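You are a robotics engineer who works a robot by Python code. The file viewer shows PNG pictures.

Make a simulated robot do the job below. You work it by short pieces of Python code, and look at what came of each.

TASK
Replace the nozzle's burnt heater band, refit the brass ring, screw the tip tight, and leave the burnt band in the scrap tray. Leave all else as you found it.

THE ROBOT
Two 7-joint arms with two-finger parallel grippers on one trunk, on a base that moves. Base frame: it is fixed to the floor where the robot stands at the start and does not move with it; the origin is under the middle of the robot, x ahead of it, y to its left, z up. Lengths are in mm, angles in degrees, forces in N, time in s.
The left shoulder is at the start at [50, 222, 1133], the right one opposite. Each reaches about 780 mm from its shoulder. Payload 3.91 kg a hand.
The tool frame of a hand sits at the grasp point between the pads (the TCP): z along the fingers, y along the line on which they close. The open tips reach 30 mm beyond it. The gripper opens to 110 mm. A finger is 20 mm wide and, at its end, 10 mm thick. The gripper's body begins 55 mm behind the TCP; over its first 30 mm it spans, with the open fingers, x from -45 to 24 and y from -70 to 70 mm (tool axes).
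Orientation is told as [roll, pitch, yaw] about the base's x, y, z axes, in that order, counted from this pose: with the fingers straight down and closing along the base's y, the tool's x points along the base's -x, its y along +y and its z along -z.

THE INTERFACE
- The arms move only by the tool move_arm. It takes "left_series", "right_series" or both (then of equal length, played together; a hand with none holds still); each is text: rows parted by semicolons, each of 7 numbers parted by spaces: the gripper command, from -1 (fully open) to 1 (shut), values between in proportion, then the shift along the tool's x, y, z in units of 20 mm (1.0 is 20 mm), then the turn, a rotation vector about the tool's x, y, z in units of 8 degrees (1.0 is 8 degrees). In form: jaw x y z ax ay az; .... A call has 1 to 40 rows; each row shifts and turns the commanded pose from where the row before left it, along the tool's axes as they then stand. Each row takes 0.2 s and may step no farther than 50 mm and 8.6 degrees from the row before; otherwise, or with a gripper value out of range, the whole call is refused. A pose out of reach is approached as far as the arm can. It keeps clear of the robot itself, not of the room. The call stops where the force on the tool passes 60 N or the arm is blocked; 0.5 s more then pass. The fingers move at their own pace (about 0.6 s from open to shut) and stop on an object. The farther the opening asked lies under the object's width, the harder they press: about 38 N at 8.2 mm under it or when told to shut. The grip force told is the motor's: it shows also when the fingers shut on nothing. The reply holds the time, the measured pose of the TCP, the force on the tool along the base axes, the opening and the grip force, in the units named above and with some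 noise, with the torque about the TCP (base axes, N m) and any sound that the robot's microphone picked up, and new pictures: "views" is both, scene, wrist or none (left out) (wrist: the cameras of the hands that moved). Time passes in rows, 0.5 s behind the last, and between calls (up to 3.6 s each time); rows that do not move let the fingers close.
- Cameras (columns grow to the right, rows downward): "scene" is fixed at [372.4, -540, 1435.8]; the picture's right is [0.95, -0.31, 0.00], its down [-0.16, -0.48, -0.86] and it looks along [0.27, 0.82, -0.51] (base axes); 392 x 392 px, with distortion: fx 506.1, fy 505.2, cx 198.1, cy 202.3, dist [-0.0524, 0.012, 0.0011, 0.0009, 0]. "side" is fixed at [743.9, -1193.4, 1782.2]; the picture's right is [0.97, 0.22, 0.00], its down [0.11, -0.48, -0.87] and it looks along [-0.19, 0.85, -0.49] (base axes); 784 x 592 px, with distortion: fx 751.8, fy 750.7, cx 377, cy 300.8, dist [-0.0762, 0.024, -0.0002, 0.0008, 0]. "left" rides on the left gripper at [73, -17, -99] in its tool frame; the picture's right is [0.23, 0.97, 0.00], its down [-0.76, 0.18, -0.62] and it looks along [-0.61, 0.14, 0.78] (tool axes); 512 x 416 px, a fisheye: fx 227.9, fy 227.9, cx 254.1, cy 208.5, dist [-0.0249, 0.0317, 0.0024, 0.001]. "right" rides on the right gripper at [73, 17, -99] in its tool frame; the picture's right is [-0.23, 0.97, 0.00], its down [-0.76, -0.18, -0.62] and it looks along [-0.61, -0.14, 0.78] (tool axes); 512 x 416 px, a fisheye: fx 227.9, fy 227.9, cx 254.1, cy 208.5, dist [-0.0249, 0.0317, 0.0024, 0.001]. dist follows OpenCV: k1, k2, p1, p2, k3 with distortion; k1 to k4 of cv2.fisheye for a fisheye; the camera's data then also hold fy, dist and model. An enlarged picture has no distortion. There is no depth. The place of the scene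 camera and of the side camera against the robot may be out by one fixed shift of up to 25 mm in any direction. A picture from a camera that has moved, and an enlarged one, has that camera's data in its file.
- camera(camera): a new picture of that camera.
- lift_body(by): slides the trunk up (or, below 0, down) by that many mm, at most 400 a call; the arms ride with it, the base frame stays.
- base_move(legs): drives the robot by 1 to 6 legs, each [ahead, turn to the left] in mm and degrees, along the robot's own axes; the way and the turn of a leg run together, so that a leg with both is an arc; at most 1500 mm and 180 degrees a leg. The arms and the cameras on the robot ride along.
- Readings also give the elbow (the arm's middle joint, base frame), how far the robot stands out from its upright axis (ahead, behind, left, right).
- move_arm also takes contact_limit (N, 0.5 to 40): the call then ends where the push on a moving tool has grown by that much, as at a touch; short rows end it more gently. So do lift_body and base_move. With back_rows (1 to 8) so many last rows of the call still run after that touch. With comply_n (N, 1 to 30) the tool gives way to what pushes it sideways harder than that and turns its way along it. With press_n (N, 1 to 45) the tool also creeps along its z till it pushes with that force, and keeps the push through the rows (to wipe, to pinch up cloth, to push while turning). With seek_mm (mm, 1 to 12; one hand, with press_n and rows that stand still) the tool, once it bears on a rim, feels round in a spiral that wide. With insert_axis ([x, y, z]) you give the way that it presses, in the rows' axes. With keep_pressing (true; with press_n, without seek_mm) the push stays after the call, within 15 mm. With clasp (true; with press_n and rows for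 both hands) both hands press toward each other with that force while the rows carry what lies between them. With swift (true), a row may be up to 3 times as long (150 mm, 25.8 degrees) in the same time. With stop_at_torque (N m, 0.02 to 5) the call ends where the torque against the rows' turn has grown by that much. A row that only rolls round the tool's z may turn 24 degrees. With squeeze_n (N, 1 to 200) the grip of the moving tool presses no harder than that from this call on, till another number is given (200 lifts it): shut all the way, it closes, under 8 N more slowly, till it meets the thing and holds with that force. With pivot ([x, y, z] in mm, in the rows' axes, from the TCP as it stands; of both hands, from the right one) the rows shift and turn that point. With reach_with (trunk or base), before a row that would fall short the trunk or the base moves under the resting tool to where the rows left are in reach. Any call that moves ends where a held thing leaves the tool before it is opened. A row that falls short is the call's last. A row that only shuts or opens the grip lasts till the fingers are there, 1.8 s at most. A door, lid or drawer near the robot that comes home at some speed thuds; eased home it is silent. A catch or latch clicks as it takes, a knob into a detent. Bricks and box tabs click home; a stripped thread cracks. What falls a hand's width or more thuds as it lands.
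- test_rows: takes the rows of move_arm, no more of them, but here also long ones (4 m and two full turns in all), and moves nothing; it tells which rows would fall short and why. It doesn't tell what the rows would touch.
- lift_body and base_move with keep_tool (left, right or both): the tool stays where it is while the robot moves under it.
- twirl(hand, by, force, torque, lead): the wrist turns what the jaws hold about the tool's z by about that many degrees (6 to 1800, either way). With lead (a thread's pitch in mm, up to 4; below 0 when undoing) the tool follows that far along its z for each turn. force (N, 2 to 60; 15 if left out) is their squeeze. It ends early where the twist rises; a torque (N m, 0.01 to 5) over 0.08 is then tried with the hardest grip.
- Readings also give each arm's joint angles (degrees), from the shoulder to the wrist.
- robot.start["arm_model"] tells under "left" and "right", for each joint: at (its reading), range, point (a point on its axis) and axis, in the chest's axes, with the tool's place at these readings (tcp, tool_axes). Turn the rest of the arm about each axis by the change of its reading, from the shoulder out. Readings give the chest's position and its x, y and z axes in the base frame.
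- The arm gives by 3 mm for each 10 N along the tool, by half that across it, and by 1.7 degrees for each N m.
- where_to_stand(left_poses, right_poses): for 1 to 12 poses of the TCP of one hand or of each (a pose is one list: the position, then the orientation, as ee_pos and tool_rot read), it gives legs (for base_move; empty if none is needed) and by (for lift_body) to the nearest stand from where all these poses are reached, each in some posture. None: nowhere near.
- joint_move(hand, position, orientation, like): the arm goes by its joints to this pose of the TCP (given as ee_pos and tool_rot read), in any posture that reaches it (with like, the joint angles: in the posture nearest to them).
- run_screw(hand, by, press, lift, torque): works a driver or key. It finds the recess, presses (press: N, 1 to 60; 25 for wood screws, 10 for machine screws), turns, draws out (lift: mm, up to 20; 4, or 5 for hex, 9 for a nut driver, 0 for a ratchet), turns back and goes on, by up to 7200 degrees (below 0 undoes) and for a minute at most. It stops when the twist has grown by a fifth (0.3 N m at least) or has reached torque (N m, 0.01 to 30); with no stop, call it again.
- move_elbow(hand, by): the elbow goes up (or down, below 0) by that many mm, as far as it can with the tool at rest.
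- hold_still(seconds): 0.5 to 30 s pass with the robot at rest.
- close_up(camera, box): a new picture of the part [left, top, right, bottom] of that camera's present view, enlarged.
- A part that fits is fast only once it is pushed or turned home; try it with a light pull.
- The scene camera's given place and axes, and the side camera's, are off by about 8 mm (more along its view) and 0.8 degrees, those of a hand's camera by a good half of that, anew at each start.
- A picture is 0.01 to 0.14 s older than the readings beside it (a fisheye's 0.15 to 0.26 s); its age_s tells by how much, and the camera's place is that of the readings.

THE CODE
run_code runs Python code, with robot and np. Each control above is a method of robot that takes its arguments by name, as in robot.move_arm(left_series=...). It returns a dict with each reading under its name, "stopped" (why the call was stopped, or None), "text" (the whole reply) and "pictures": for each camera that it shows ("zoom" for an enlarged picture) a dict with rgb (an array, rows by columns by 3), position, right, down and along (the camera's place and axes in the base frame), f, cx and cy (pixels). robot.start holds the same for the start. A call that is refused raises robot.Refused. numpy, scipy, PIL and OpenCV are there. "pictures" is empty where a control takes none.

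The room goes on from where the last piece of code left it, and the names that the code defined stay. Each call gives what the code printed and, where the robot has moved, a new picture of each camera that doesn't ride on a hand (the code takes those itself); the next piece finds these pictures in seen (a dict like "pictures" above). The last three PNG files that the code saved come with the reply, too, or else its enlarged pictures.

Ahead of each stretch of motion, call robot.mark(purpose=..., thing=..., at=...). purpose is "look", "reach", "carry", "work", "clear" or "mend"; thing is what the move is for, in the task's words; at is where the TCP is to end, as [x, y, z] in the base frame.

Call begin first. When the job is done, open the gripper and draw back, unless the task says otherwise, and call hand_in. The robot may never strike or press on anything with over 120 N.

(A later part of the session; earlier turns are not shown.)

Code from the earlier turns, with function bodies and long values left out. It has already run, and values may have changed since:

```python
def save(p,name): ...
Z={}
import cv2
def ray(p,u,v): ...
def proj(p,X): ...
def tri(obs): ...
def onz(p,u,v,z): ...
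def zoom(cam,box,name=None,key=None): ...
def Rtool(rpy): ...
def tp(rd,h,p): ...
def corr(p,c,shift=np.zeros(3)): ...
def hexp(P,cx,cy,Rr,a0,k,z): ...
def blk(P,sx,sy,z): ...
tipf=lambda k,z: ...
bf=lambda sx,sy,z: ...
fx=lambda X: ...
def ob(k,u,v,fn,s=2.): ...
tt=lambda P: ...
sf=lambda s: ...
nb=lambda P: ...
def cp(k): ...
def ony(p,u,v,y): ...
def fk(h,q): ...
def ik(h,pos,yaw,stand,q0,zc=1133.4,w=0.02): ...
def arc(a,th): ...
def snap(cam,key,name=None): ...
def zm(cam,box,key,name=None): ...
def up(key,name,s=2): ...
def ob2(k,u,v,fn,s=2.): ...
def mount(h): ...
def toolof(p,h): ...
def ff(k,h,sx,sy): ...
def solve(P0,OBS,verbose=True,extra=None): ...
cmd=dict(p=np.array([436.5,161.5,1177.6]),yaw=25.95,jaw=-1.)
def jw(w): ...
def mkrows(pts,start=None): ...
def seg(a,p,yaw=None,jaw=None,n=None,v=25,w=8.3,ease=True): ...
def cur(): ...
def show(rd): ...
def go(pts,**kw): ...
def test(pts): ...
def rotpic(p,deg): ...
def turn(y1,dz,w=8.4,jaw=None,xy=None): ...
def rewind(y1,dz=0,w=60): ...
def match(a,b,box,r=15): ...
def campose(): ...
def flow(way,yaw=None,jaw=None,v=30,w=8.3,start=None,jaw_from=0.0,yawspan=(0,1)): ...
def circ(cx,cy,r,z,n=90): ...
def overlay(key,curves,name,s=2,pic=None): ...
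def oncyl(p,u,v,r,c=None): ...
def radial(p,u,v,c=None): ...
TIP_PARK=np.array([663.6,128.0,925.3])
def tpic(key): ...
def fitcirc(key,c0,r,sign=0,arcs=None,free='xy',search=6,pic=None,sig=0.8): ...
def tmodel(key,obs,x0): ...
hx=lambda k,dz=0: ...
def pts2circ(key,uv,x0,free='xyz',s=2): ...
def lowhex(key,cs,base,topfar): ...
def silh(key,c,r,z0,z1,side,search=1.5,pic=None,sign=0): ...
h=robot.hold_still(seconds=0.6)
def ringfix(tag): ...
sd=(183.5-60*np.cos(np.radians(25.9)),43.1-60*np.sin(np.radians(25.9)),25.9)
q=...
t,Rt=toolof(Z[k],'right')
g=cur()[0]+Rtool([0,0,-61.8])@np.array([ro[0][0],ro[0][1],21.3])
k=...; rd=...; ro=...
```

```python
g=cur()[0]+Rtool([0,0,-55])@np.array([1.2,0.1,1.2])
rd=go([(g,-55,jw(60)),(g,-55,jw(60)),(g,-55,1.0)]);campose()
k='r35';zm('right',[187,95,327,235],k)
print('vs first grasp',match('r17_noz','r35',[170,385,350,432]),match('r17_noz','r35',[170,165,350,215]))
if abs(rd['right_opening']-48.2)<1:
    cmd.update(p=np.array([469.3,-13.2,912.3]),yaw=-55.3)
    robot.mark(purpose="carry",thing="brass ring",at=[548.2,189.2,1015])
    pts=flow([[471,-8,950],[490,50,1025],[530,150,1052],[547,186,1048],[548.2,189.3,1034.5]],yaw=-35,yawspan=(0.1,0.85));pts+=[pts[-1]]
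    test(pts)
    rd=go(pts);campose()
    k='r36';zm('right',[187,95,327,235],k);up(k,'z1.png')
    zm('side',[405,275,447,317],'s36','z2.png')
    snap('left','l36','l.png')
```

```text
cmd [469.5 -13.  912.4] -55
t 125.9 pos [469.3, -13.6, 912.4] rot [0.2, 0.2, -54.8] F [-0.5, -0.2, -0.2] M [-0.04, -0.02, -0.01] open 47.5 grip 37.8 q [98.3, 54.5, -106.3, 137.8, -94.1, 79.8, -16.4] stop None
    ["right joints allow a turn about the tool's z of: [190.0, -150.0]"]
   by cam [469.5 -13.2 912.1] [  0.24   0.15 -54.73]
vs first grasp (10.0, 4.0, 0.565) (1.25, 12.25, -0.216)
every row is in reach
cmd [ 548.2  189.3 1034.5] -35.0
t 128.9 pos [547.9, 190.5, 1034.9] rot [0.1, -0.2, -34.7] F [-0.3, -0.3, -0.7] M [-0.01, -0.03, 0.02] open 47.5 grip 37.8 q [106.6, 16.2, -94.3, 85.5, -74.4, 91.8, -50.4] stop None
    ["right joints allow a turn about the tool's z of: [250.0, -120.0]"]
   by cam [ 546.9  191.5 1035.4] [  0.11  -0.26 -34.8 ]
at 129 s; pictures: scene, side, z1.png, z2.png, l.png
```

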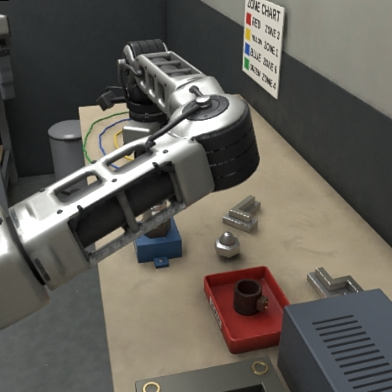

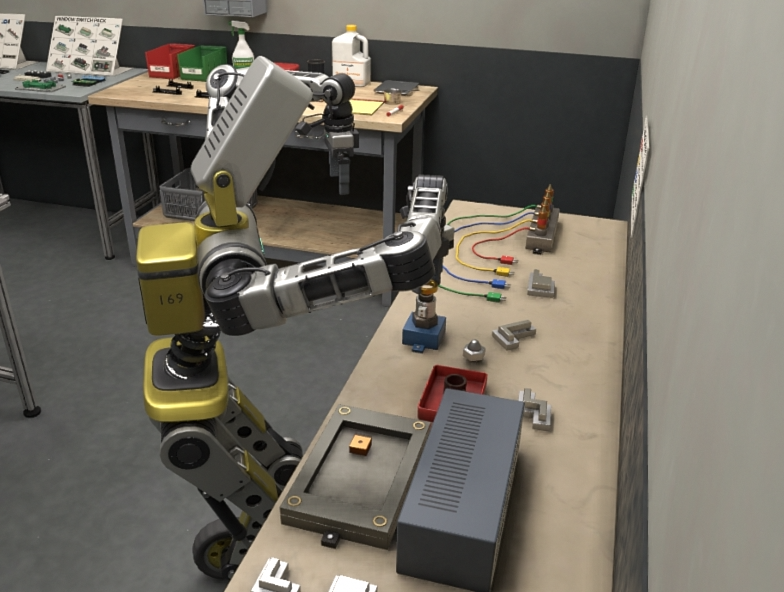

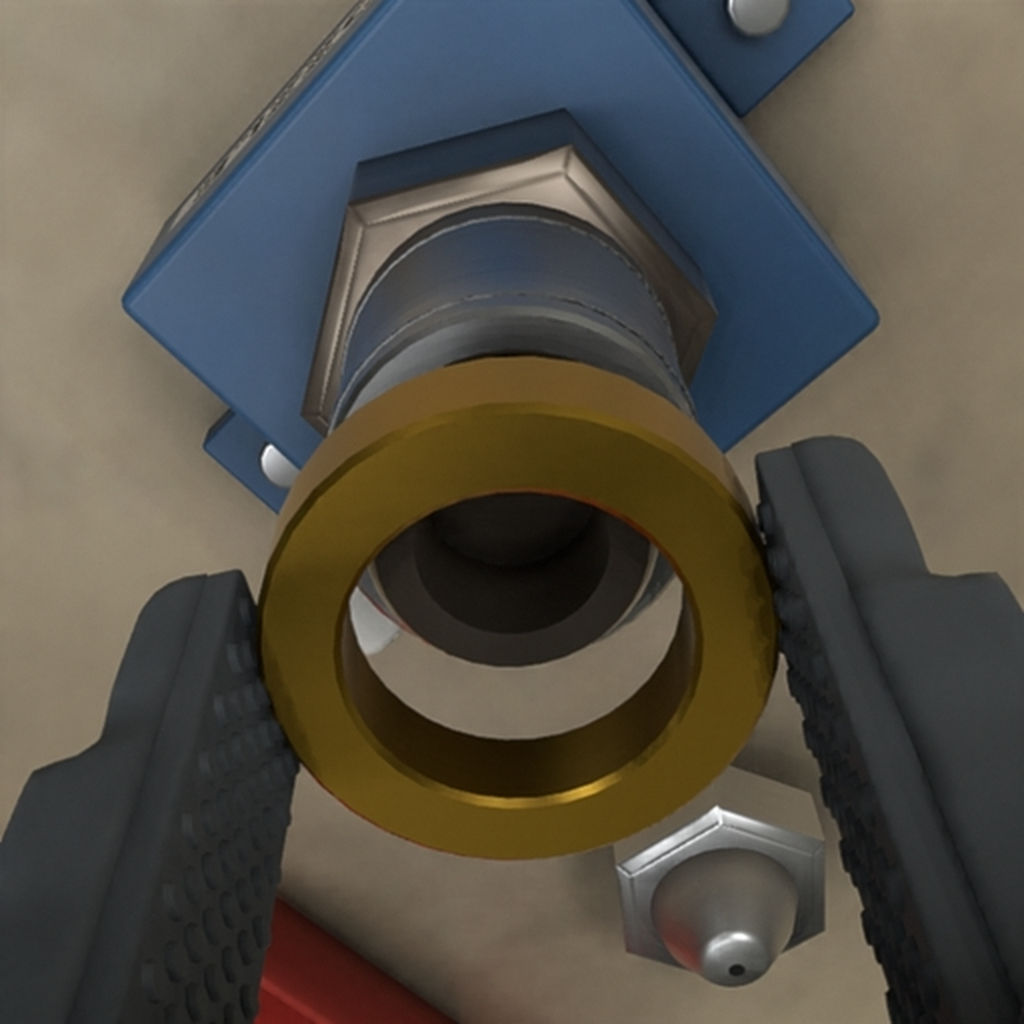

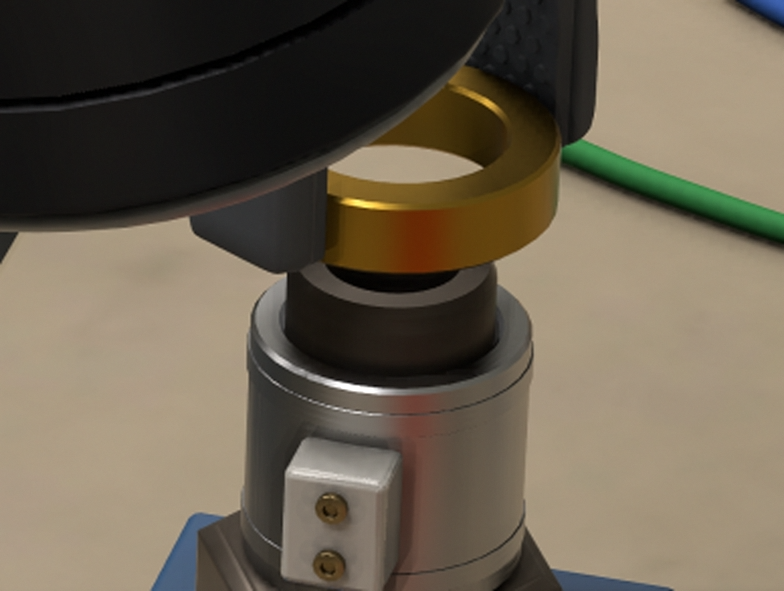

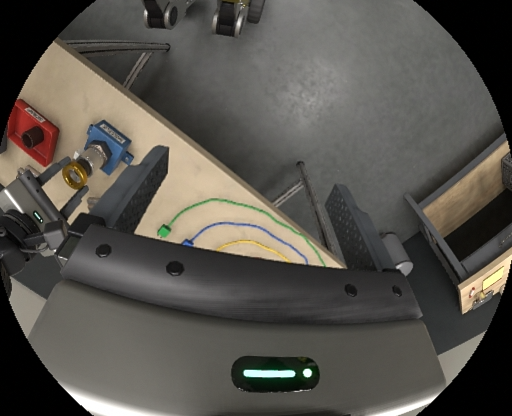

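```python
c=[548.0,189.0]
print('ring bottom z',oncyl(cp('s36'),410,273,24.4,c),'band top',oncyl(cp('s36'),395,401,21.3,c))
print('side: band',silh('s36',c,21.3,955,975,1,2.5),silh('s36',c,21.3,955,975,-1,2.5),'ring',silh('s36',c,24.4,1005,1012,-1,3))
zm('left',[56,142,110,196],'l36b','z2.png')
print('left: band',silh('l36b',c,21.3,955,975,1,3),silh('l36b',c,21.3,978,981,-1,3),'ring',silh('l36b',c,24.4,1005,1012,1,4),silh('l36b',c,24.4,1005,1012,-1,4))
for key,cs in [('r17_noz',[(113,306),(887,320)]),('r36',[(121,301),(880,320)])]:
    p=tpic(key);X=[]
    for uv in cs:
        o,d=ray(p,(uv[0]-.5)/2,(uv[1]-.5)/2);X.append(o+d*(114-o[2])/d[2])
    print(key,'diag',np.linalg.norm(X[0]-X[1]).round(2),((X[0]+X[1])/2).round(2))
    b=fitcirc(key,[0.5,0,41],10.36,sign=1,search=6,free='xyz',arcs=[(80,250)]);print(' bore',b)
    b2=fitcirc(key,b[0][:3],14.66,sign=1,search=4,free='xyz',arcs=[(125,210)]);print(' rim',b2)
    ri=fitcirc(key,[0,0,32],16.3,sign=-1,search=6,free='xy',arcs=[(115,220)]);print(' ring bottom inner',ri)
    rr=fitcirc(key,[0,0,21],24.4,search=6,free='xyz',arcs=[(115,230)]);print(' ring top outer',rr)
    rr=fitcirc(key,[0,0,31.5],24.4,search=6,free='xy',arcs=[(-55,35)]);print(' ring bottom outer',rr)
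```

```text
ring bottom z [ 553.5  165.2 1004.8] band top [551.7 168.  981. ]
side: band (np.float64(21.86), array([-0.99, -0.14])) (np.float64(20.96), array([0.99, 0.14])) ring (np.float64(23.89), array([0.99, 0.14]))
left: band (np.float64(19.94), array([0.43, 0.9 ])) (np.float64(22.89), array([-0.43, -0.9 ])) ring (np.float64(24.09), array([0.43, 0.9 ])) (np.float64(24.41), array([-0.43, -0.9 ]))
r17_noz diag 111.05 [  0.09  -0.23 114.  ]
 bore (array([ 0.63,  0.17, 38.52, 10.36]), 0.02)
 rim (array([-0.1 ,  0.05, 39.82, 14.66]), 0.22)
 ring bottom inner (array([-0.73,  0.  , 32.  , 16.3 ]), 0.22)
 ring top outer (array([ 0.64,  0.03, 19.97, 24.4 ]), 0.22)
 ring bottom outer (array([-0.03,  0.08, 31.5 , 24.4 ]), 0.12)
r36 diag 108.81 [  0.41  -0.03 114.  ]
 bore (array([-1.06, -0.29, 43.31, 10.36]), 0.03)
 rim (array([-1.33, -0.32, 43.9 , 14.66]), 0.22)
 ring bottom inner (array([-1.53, -0.03, 32.  , 16.3 ]), 0.23)
 ring top outer (array([ 1.16,  0.11, 18.36, 24.4 ]), 0.27)
 ring bottom outer (array([-0.68, -0.05, 31.5 , 24.4 ]), 0.26)
at 129 s; pictures: z2.png
```

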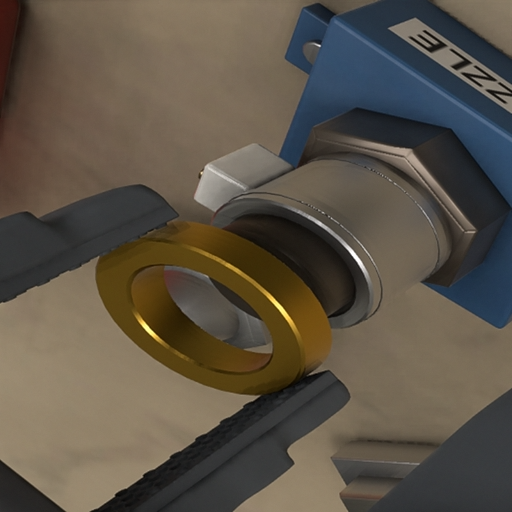

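```python
a=cur();Rt=Rtool([0,0,a[1]])
offs=[(-0.5,-0.3,3),(-0.8,-0.5,7)]+[(-0.8,-0.5,d) for d in (9.5,11.5,13.5,16,19,21,22.5,23.5,24.5,25.5,26.5,27.5)]
pts=[(a[0]+Rt@np.array(o),a[1],1.0) for o in offs]
rd=go(pts,contact_limit=6);campose()
k='r37';zm('right',[187,95,327,235],k);up(k,'z1.png')
b=fitcirc(k,[0,0,20],10.36,sign=1,search=10,free='xyz');print(' bore',b)
zm('side',[400,280,452,332],'s37','z2.png')
zm('left',[56,135,116,195],'l37','z3.png')
```

```text
cmd [ 548.6  188.4 1007. ] -35.0
t 131.8 pos [548.1, 188.5, 1014.5] rot [0.1, -0.2, -34.7] F [-0.4, 0.4, -0.3] M [0.0, -0.01, 0.0] open 47.5 grip 38.1 q [104.6, 16.9, -95.3, 87.1, -76.2, 89.7, -49.8] stop stopped in row 12 (right hand): the force on the tool changed by as much as was asked; the commanded pose now lies on the row's line, as far along as the tool got
    ["right joints allow a turn about the tool's z of: [250.0, -120.0]", "stopped in row 12 (right hand): the force on the tool changed by as much as was asked; the commanded pose now lies on the row's line, as far along as the tool got"]
   by cam [ 545.8  189.  1014.5] [  0.1   -0.21 -34.79]
 bore (array([ 0.04,  0.39, 19.72, 10.36]), 0.02)
at 132 s; pictures: scene, side, z1.png, z2.png, z3.png
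```

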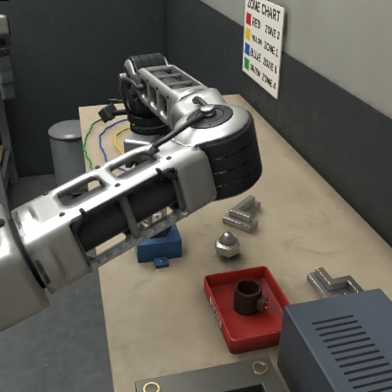

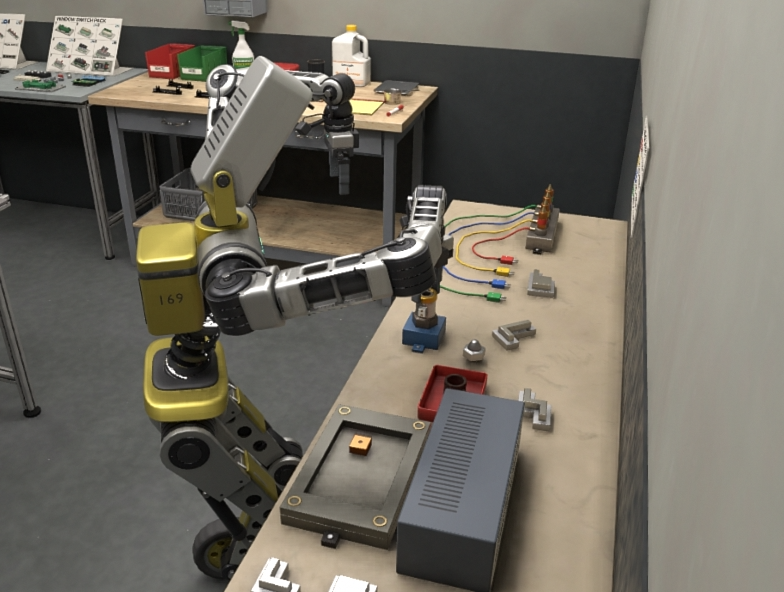

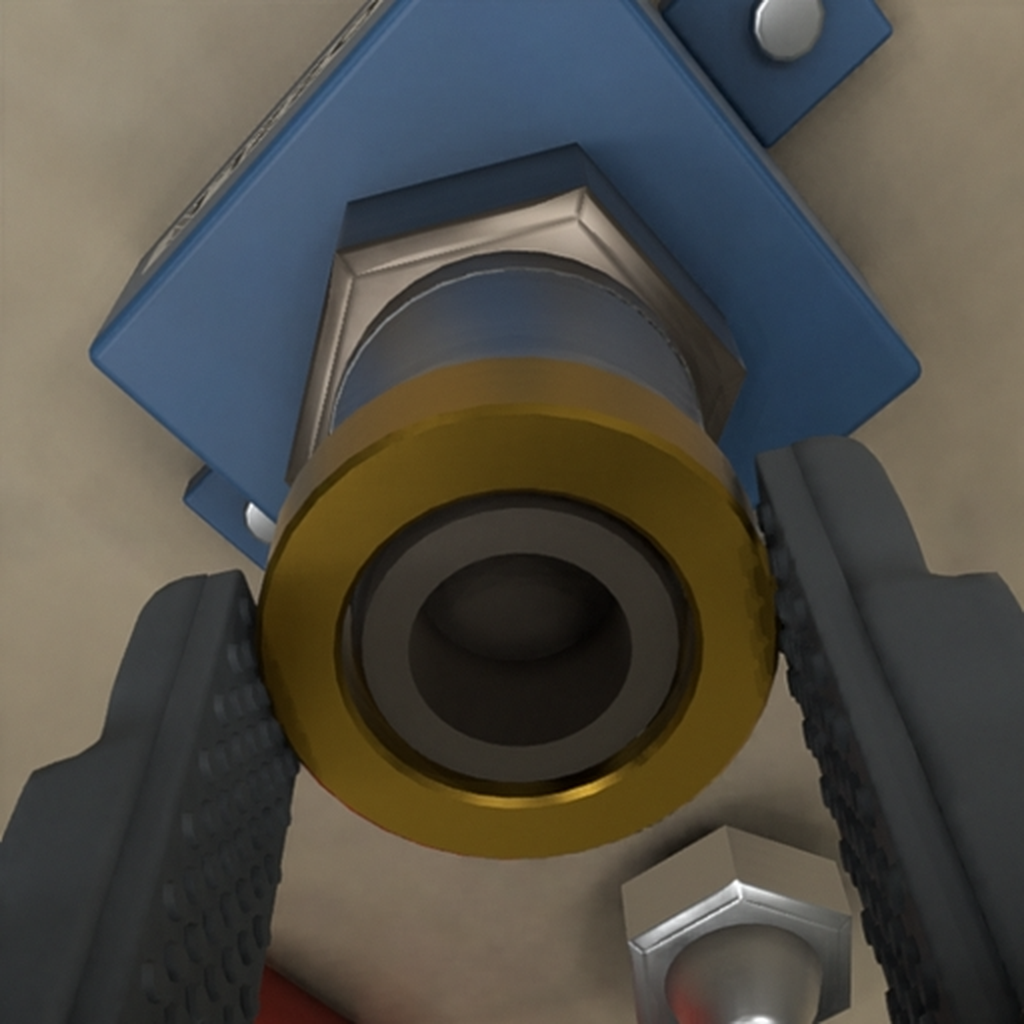

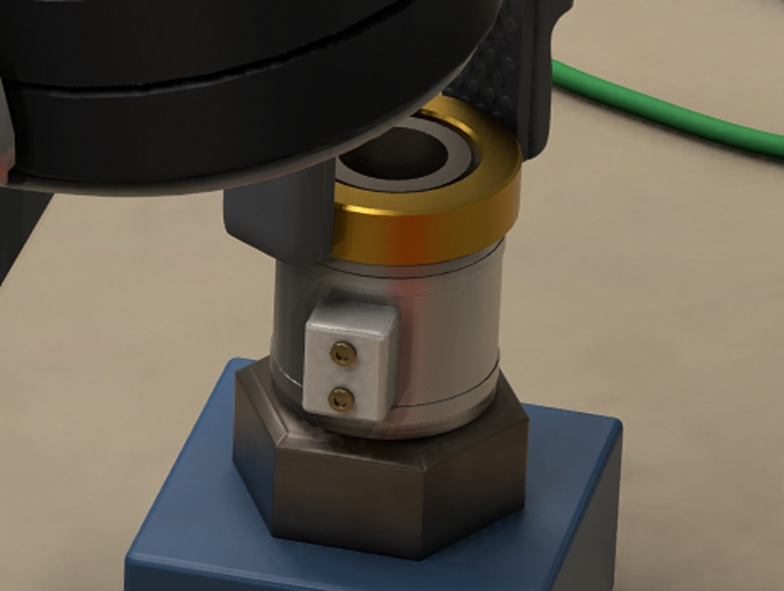

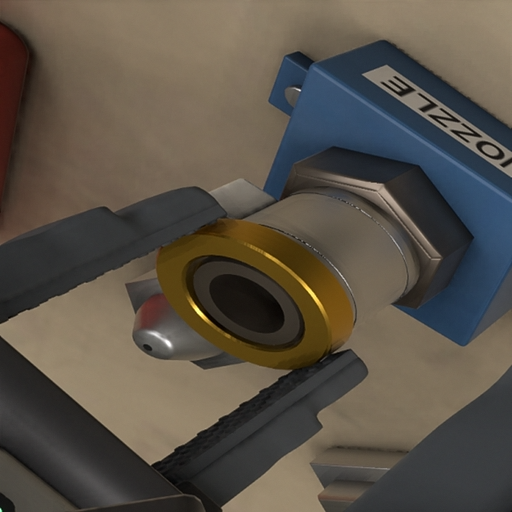

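```python
cmd.update(p=np.array([547.6,188.9,1014.5]),yaw=-34.75)
robot.mark(purpose="clear",thing="brass ring",at=[548,189,1040])
rd=go([(cur()[0],-34.75,jw(70))])
robot.mark(purpose="reach",thing="nozzle tip",at=TIP_PARK.tolist())
pts=flow([[549,188,1036],[585,172,1050],[645,138,1020],[663.7,128.2,968]],yaw=19.9,yawspan=(0.1,0.85));pts+=[pts[-1]]
rd=go(pts);campose()
k='r38';zm('right',[205,100,315,210],k);up(k,'z1.png')
zm('side',[400,280,452,332],'s38','z2.png')
```

```text
cmd [ 547.6  188.9 1014.5] -34.8
t 132.4 pos [548.0, 188.5, 1014.4] rot [0.1, -0.2, -34.7] F [0.0, 0.1, 0.3] M [0.0, 0.03, 0.01] open 69.7 grip 0.0 q [104.6, 16.9, -95.3, 87.1, -76.2, 89.7, -49.8] stop None
    ["right joints allow a turn about the tool's z of: [250.0, -120.0]"]
cmd [663.7 128.2 968. ] 19.9
t 135.1 pos [665.5, 128.0, 967.7] rot [-0.2, -0.1, 19.9] F [0.1, 0.1, 0.0] M [-0.03, 0.07, 0.0] open 69.7 grip 0.0 q [96.0, 26.1, -94.2, 75.0, -84.6, 89.9, -125.2] stop None
    ["right joints allow a turn about the tool's z of: [300.0, -40.0]"]
   by cam [663.3 128.2 967.6] [-0.17 -0.08 19.85]
at 135 s; pictures: scene, side, z1.png, z2.png
```

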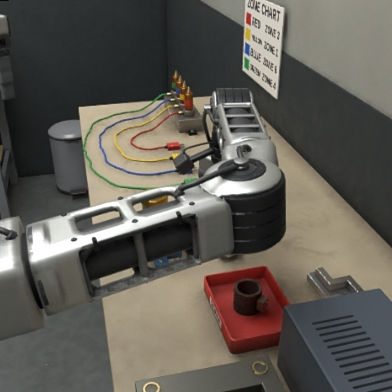

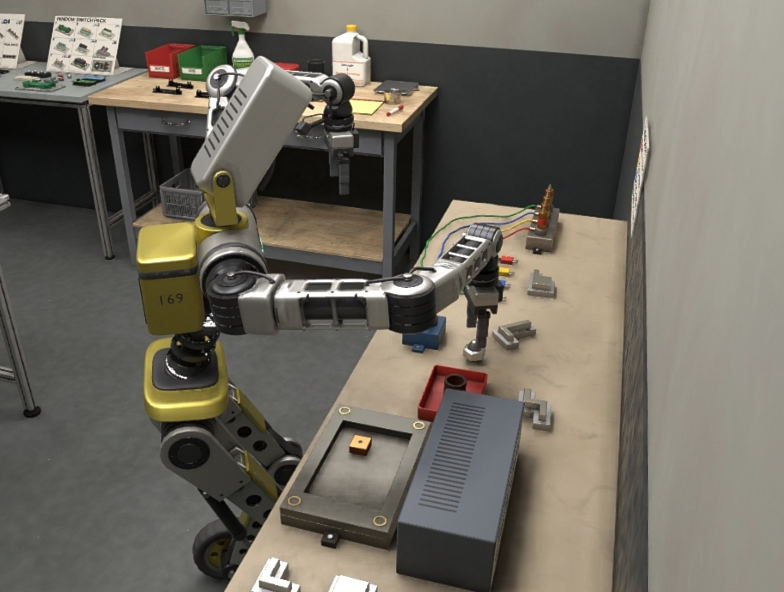

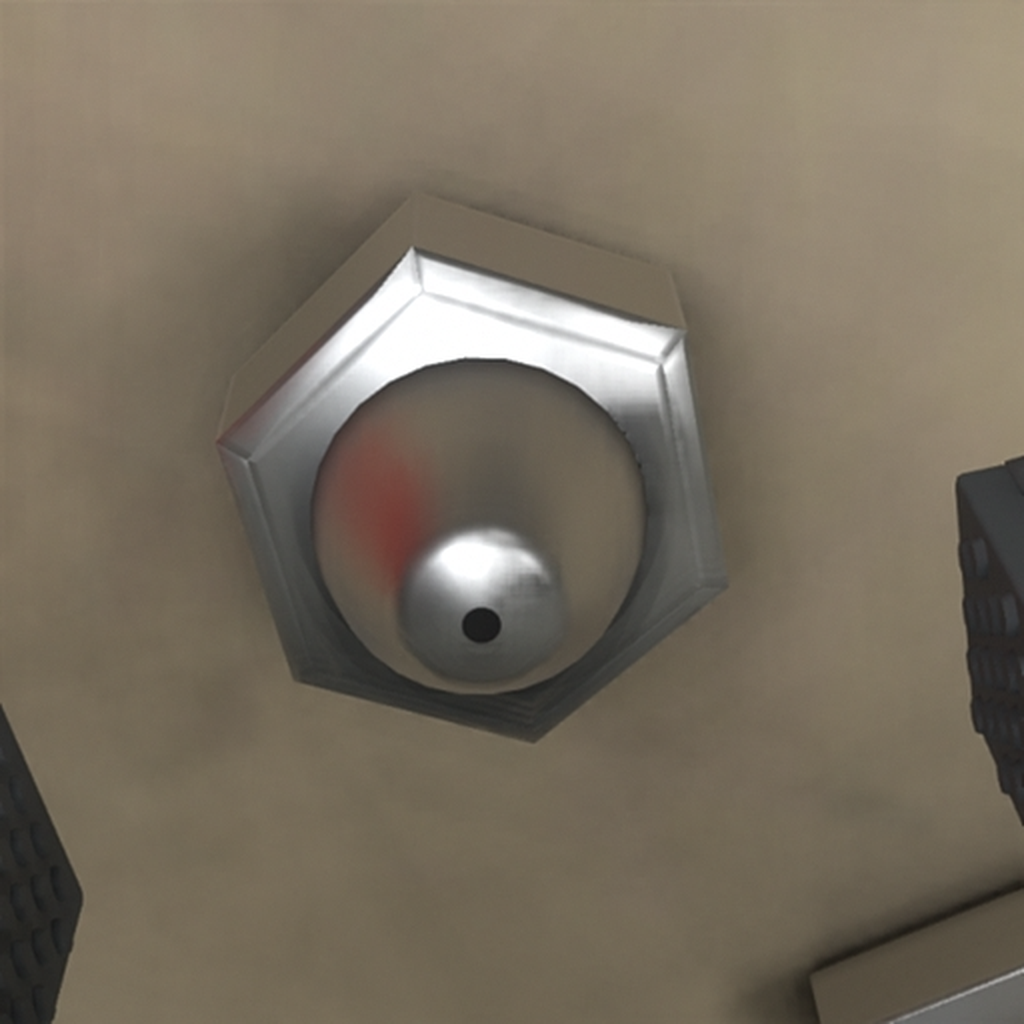

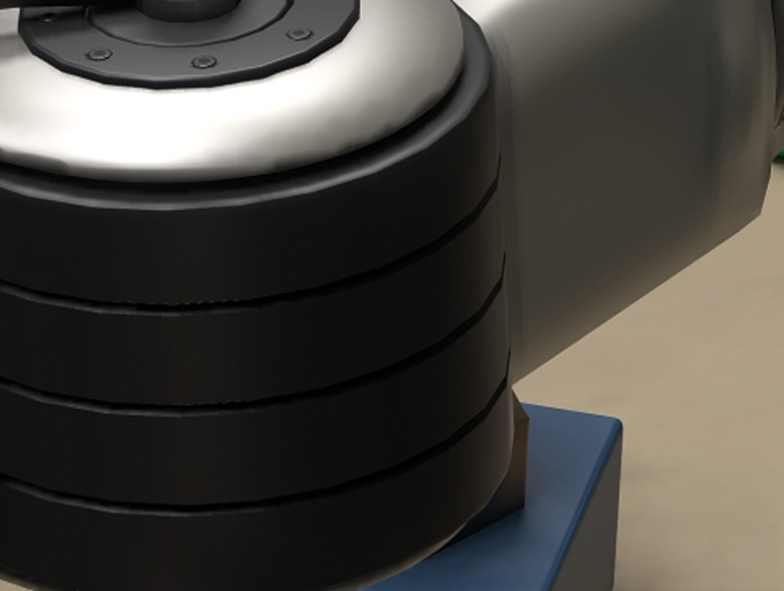

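```python
def tipfit(key,hole,cs,s=1,z0=16):
    f=lambda u,v:((u+.5)/s-.5,(v+.5)/s-.5)
    obs=[(*f(*hole),lambda x:[x[0],x[1],x[2]-x[4]])]+[(*f(*c),hx(i)) for i,c in enumerate(cs)]
    return tmodel(key,obs,[0,0,z0,0,21])
A=tipfit('r14_tip',(249,367),[(201,106),(386,158),(410,316),(281,407),(130,373),(70,231)]);print(A)
B=tipfit('r38',(481,625),[(413,246),(686,329),(728,586),(535,743),(293,679),(215,443)],2,58);print(B)
cmd.update(p=np.array([663.9,128.1,967.6]),yaw=19.9)
d=B[0][:3]-A[0][:3]+[0.4,0.3,0];print(d)
g=cur()[0]+Rtool([0,0,19.9])@d;yy=19.9-B[0][3]
pts=flow([[g[0],g[1],950],g],yaw=yy,jaw=jw(60),v=14);pts+=[pts[-1]]*2
rd=go(pts);campose()
zm('right',[205,125,315,235],'r39','z1.png')
print(match('r14_tip','r39',[228,348,272,388],r=30),match('r14_tip','r39',[180,95,225,140],r=30),match('r14_tip','r39',[355,145,395,190],r=30))
```

```text
(array([ 1.09,  0.33, 16.15, -0.58, 20.87]), np.float64(3.9))
(array([ 0.77, -0.01, 62.29, -0.12, 21.18]), np.float64(0.7))
[ 0.08 -0.04 46.14]
cmd [663.8 128.  921.5] 20.0
t 136.6 pos [664.2, 128.5, 921.8] rot [-0.2, -0.1, 19.9] F [0.9, 0.6, 0.2] M [0.02, -0.01, 0.0] open 59.7 grip 0.1 q [91.5, 26.1, -95.9, 75.2, -87.5, 85.4, -125.0] stop None
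    ["right joints allow a turn about the tool's z of: [300.0, -40.0]"]
   by cam [664.2 128.7 920.9] [-0.14 -0.11 19.81]
(-3.0, 19.25, 0.994) (-3.25, 13.25, 0.998) (0.75, 14.25, 0.994)
at 137 s; pictures: scene, side, z1.png
```

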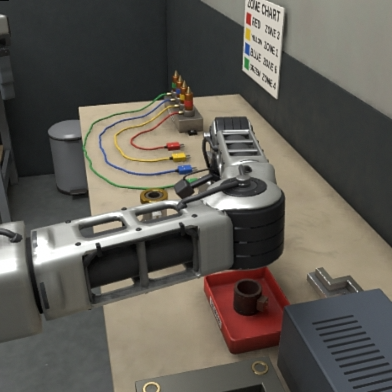

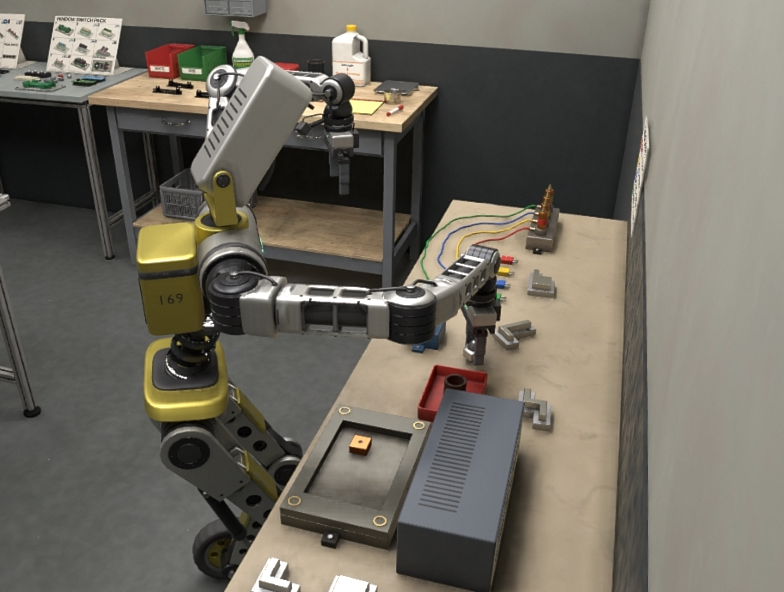

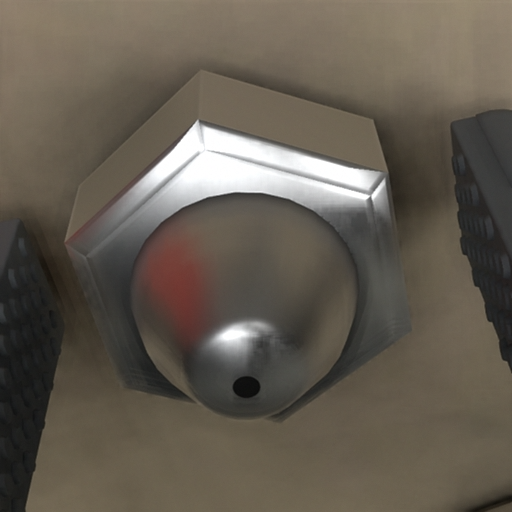

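```python
C_=tipfit('r39',(246,387),[(198,119),(387,172),(412,330),(279,422),(126,388),(64,243)]);print(C_)
d=C_[0][:3]-A[0][:3]+[0.4,0.3,0];print(d)
g=cur()[0]+Rtool([0,0,20])@d
rd=go([(g,20,jw(54)),(g,20,jw(54)),(g,20,jw(54)),(g,20,1.0)]);campose()
zm('right',[205,125,315,235],'r40','z1.png')
print(match('r13_tip','r40',[228,348,272,388],r=30),match('r13_tip','r40',[180,95,225,140],r=30),match('r13_tip','r40',[355,145,395,190],r=30))
```

```text
(array([ 1.03, -0.03, 12.85, -0.43, 21.2 ]), np.float64(4.3))
[ 0.34 -0.06 -3.3 ]
cmd [663.5 127.9 924.8] 20
t 137.8 pos [665.6, 129.0, 926.1] rot [-0.2, -0.1, 19.9] F [-1.1, 0.5, -0.1] M [-0.02, -0.01, 0.0] open 40.9 grip 37.8 q [91.8, 26.1, -95.7, 75.2, -87.4, 85.7, -125.0] stop None
    ["right joints allow a turn about the tool's z of: [300.0, -40.0]"]
   by cam [663.7 128.8 925.8] [-0.15 -0.25 19.92]
(-0.25, 0.5, 0.997) (-0.5, -0.25, 0.997) (0.0, -0.25, 0.998)
at 138 s; pictures: scene, side, z1.png
```

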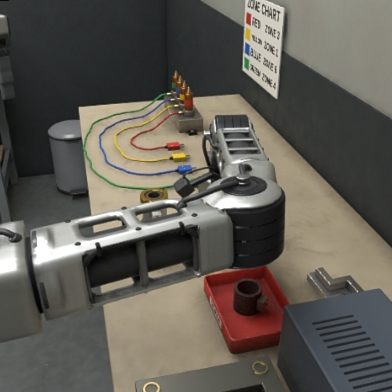

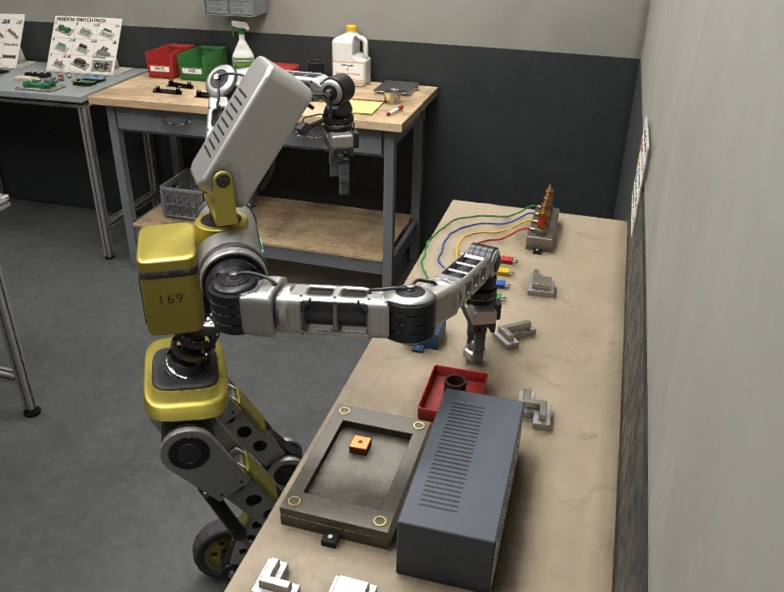

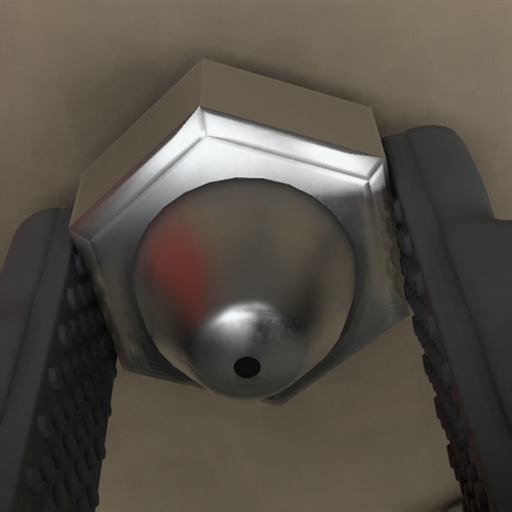

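```python
cmd.update(p=np.array([664.0,128.6,925.5]),yaw=19.9)
robot.mark(purpose="carry",thing="nozzle tip",at=[548,189,1036])
pts=flow([[660,130,970],[625,148,1045],[565,180,1068],[549,188.5,1061],[548,189,1048]],yaw=72,yawspan=(0.1,0.8),v=27);pts+=[pts[-1]]*3
test(pts)
rd=go(pts);campose()
k='r41';zm('right',[190,60,330,200],k);up(k,'z1.png')
zm('left',[56,135,116,195],'l41','z2.png')
zm('side',[400,272,452,324],'s41','z3.png')
```

```text
every row is in reach
cmd [ 548.  189. 1048.] 72.0
t 140.9 pos [547.3, 189.0, 1047.5] rot [0.0, 0.0, 72.1] F [0.2, -0.1, -3.1] M [0.02, 0.0, 0.0] open 40.9 grip 37.8 q [103.4, 16.5, -87.5, 84.8, -77.5, 97.3, -156.7] stop None
    ["right joints allow a turn about the tool's z of: [360.0, -10.0]"]
   by cam [ 547.1  188.3 1046.9] [ 0.12 -0.03 71.98]
at 141 s; pictures: scene, side, z1.png, z2.png, z3.png
```

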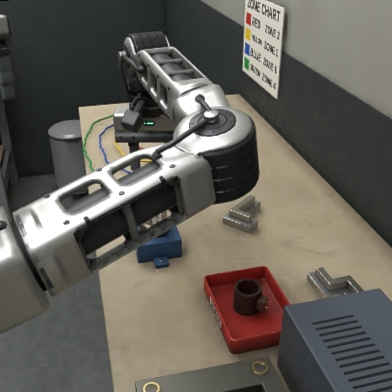

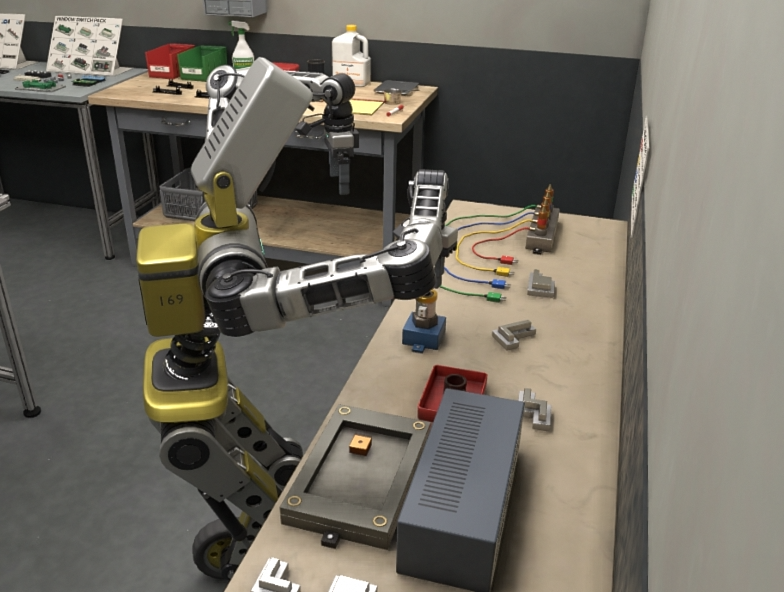

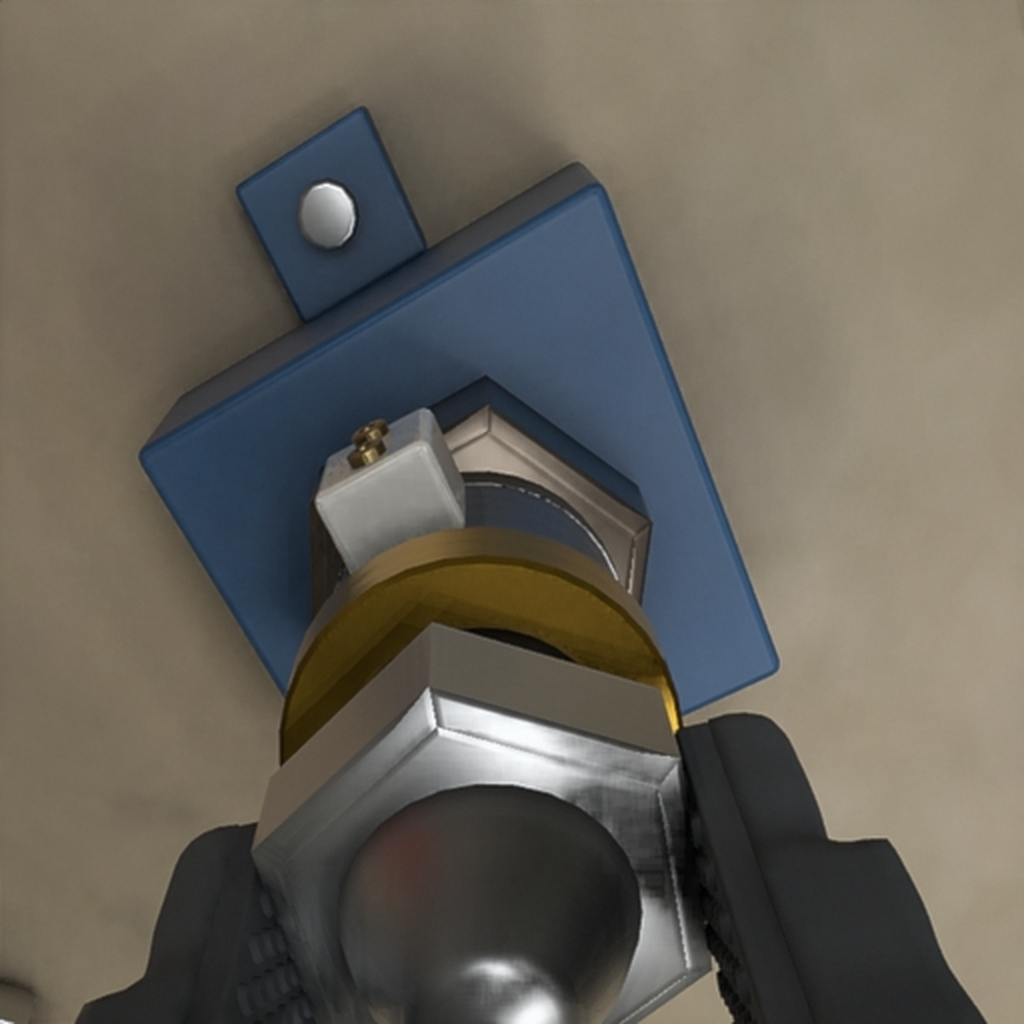

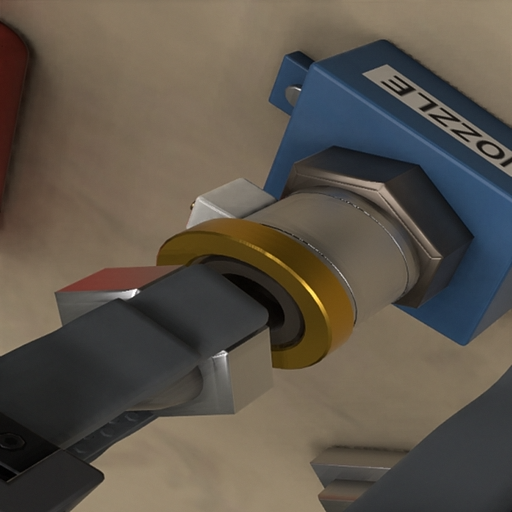

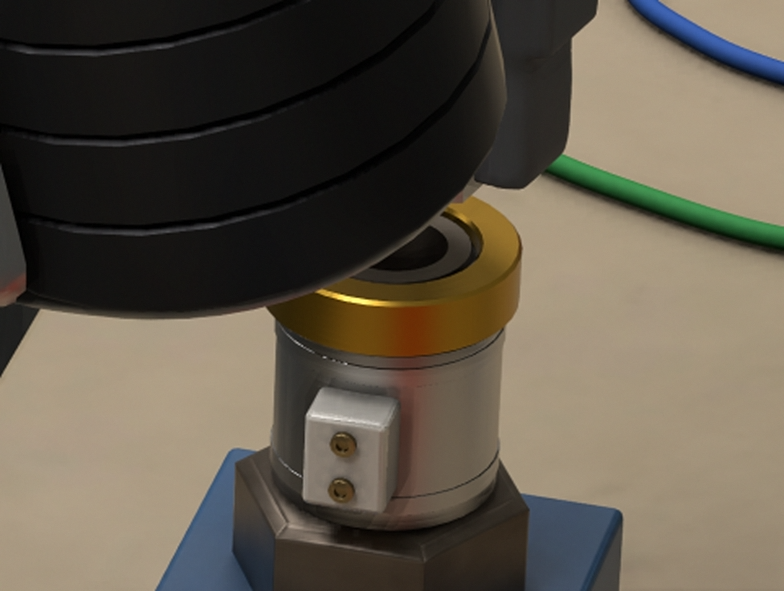

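```python
def blockfit(key,cs,x0):
    f=lambda u,v:((u+.5)/2-.5,(v+.5)/2-.5)
    obs=[(*f(*c),(lambda j:(lambda x:[x[0]+55.0*np.cos(np.radians(x[3]+90*j)),x[1]+55.0*np.sin(np.radians(x[3]+90*j)),x[2]]))(j)) for c,j in cs]
    return tmodel(key,obs,x0)
print('r37',blockfit('r37',[((89,353),0),((922,372),2)],[0,0,95,-75]))
print('r16',blockfit('r16_noz',[((88,353),0),((920,368),2)],[0,0,95,-75]))
print('r20',blockfit('r20_noz',[((155,179),0),((733,14),1),((800,573),2),((329,676),3)],[0,0,118,-45]), 'bore 0.21 -0.25 42.58')
bf_=blockfit('r41',[((138,458),0),((603,184),1),((780,670),2)],[0,0,127,-55]);print('r41',bf_)
for key,z in [('r37',31.7),('r41',31.7+32.8)]:
    print(key,fitcirc(key,[0,0,z],24.4,search=7,free='xy',arcs=[(-75,55)]),fitcirc(key,[0,0,z-11.5],23.8,search=5,free='xy',arcs=[(-75,55)]))
c=[548,189]
def lat(p,u,v,c): 
    return radial(p,u,v,c)
p=cp('l41');print('hex silhouettes',lat(p,56,291,c),lat(p,235,414,c),lat(p,273,388,c),lat(p,100,269,c),'ring',silh('l41',c,24.4,984,992,1,3),silh('l41',c,24.4,984,992,-1,3))
```

```text
r37 (array([  0.45,   0.44,  93.07, -75.23]), np.float64(0.0))
r16 (array([  0.61,   0.24,  93.49, -75.51]), np.float64(0.0))
r20 (array([  0.15,   0.2 , 114.47, -45.42]), np.float64(1.0)) bore 0.21 -0.25 42.58
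r41 (array([  0.62,  -0.25, 124.09, -58.5 ]), np.float64(0.8))
r37 (array([-0.75, -0.1 , 31.7 , 24.4 ]), 0.27) (array([ 0.22,  0.23, 20.2 , 23.8 ]), 0.34)
r41 (array([ 0.06, -0.59, 64.5 , 24.4 ]), 0.32) (array([ 0.84, -0.67, 53.  , 23.8 ]), 0.33)
hex silhouettes -26.47 21.11 21.2 -26.73 ring (np.float64(22.28), array([0.43, 0.9 ])) (np.float64(26.53), array([-0.43, -0.9 ]))
at 141 s; pictures: none, as the robot has not moved
```

```python
cmd.update(p=np.array([547.3,188.7,1047.2]),yaw=72.0)
a=cur();Rt=Rtool([0,0,a[1]])
offs=[(-0.4,-0.35,1.5),(-0.55,-0.5,3.5)]+[(-0.55,-0.5,d) for d in (5,6,7,8,9,10,11,12,13,14,15,16)]
pts=[(a[0]+Rt@np.array(o),a[1],1.0) for o in offs]
rd=go(pts,contact_limit=6);campose()
k='r42';zm('right',[190,60,330,200],k);up(k,'z1.png')
zm('left',[56,135,116,195],'l42','z2.png')
print(match('l41','l42',[205,350,250,400],r=40), np.diff(proj(cp('l41'),[[535,207,1030],[535,207,1029]]),axis=0))
```

```text
cmd [ 547.9  189.1 1031.2] 72.0
t 144.0 pos [548.9, 188.5, 1035.8] rot [-0.1, -0.2, 72.2] F [-0.2, -0.2, -2.4] M [0.06, 0.03, 0.04] open 40.9 grip 38.2 q [102.4, 16.6, -88.0, 85.5, -78.6, 96.2, -156.6] stop stopped in row 13 (right hand): the force on the tool changed by as much as was asked; the commanded pose now lies on the row's line, as far along as the tool got
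    ["right joints allow a turn about the tool's z of: [360.0, -10.0]", "stopped in row 13 (right hand): the force on the tool changed by as much as was asked; the commanded pose now lies on the row's line, as far along as the tool got"]
   by cam [ 547.6  189.7 1036.2] [-0.1  -0.22 72.15]
(30.5, -13.5, 0.984) [[ 2.61997097 -1.69437985]]
at 144 s; pictures: scene, side, z1.png, z2.png
```

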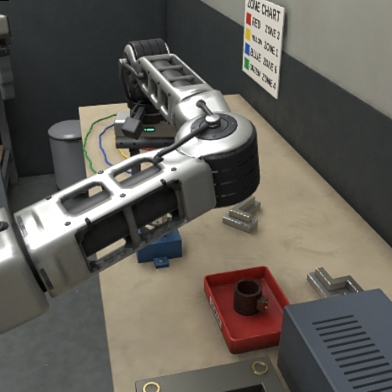

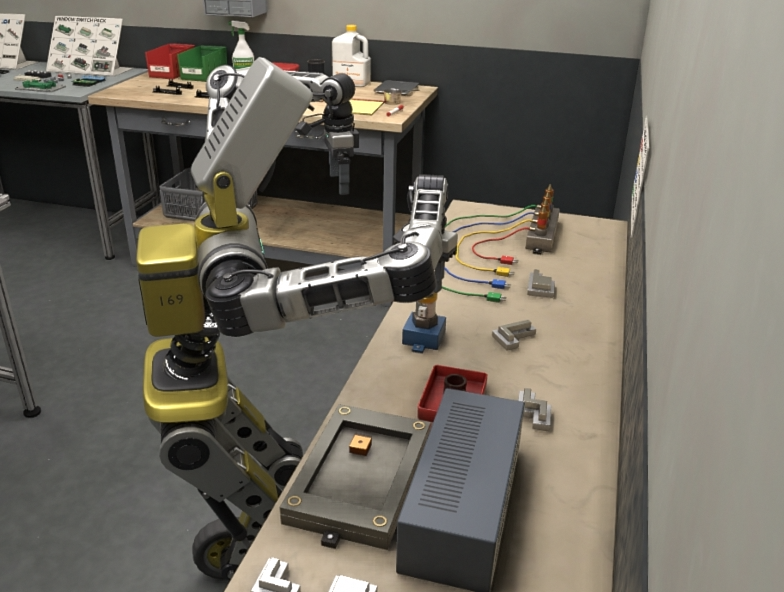

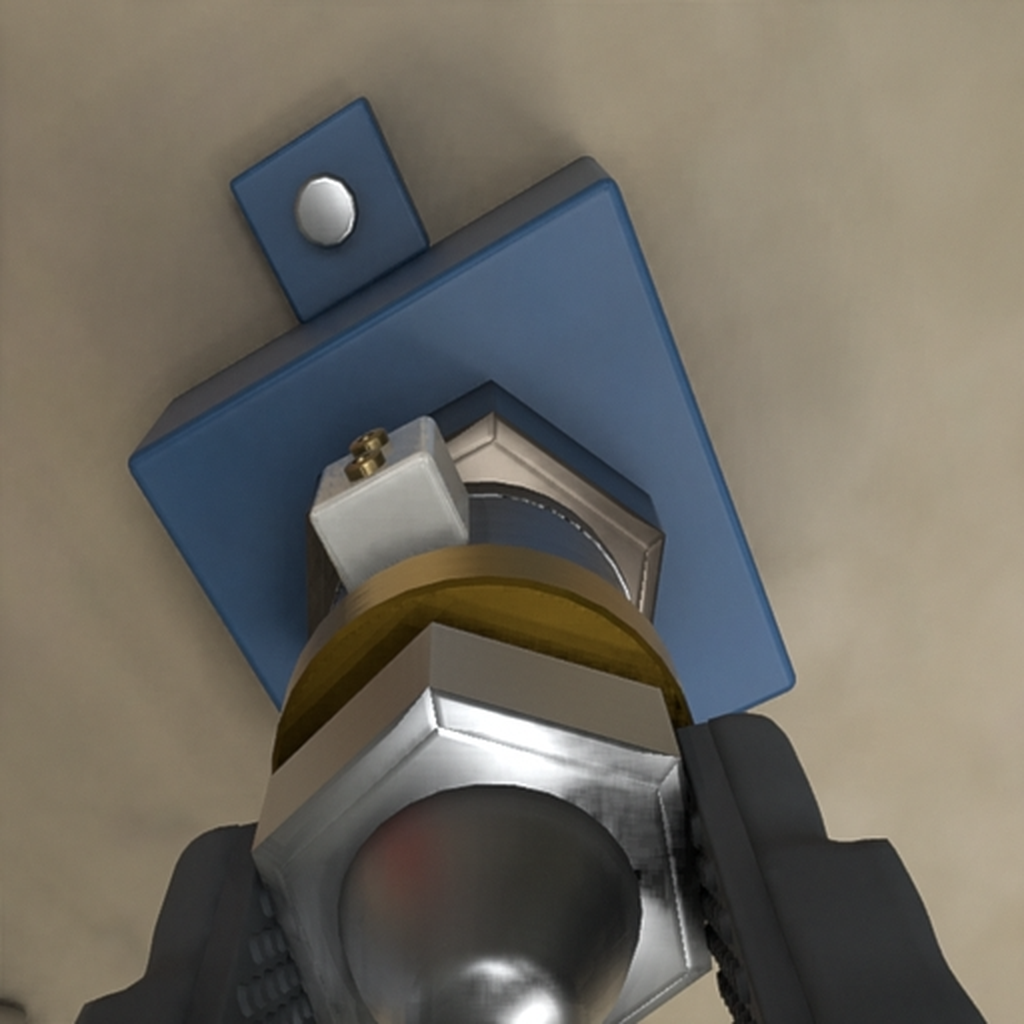

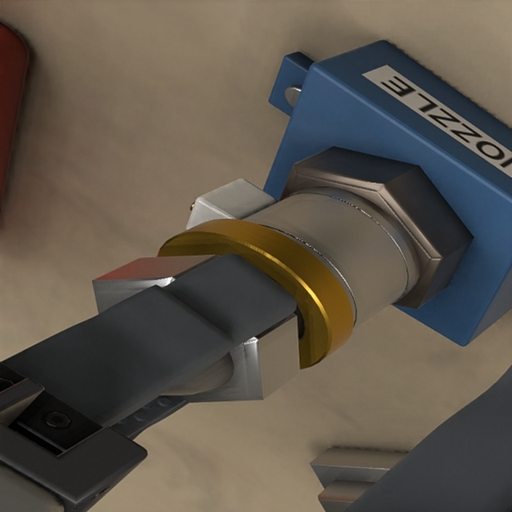

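```python
cmd.update(p=np.array([548.0,189.1,1036.0]),yaw=72.1)
robot.mark(purpose="work",thing="nozzle tip",at=[548,189,1028])
a=cur();first=[(a[0]+[0,0,-1.8],a[1],1.0)]
cmd_save=dict(cmd);cmd.update(p=first[0][0]);pts=first+turn(-227.9,-1.67);cmd.update(cmd_save);pts+=[pts[-1]]
print(len(pts));test(pts)
rd=go(pts,stop_at_torque=0.5);campose()
IN=300
zm('left',[56,135,116,195],'l43','z2.png')
zm('side',[400,272,452,324],'s43','z3.png')
```

```text
39
every row is in reach
cmd [ 548.   189.1 1032.5] -227.9
t 152.1 pos [548.4, 189.5, 1033.6] rot [-0.1, -0.1, 132.2] F [-1.4, 1.2, -3.0] M [0.07, 0.27, 0.06] open 40.9 grip 37.9 q [121.8, 12.8, -115.0, 85.7, -57.0, 77.5, 136.0] stop None
    ["right joints allow a turn about the tool's z of: [60.0, -310.0]"]
   by cam [ 548.   189.1 1034.9] [ -0.1   -0.21 132.16]
at 152 s; pictures: scene, side, z2.png, z3.png
```

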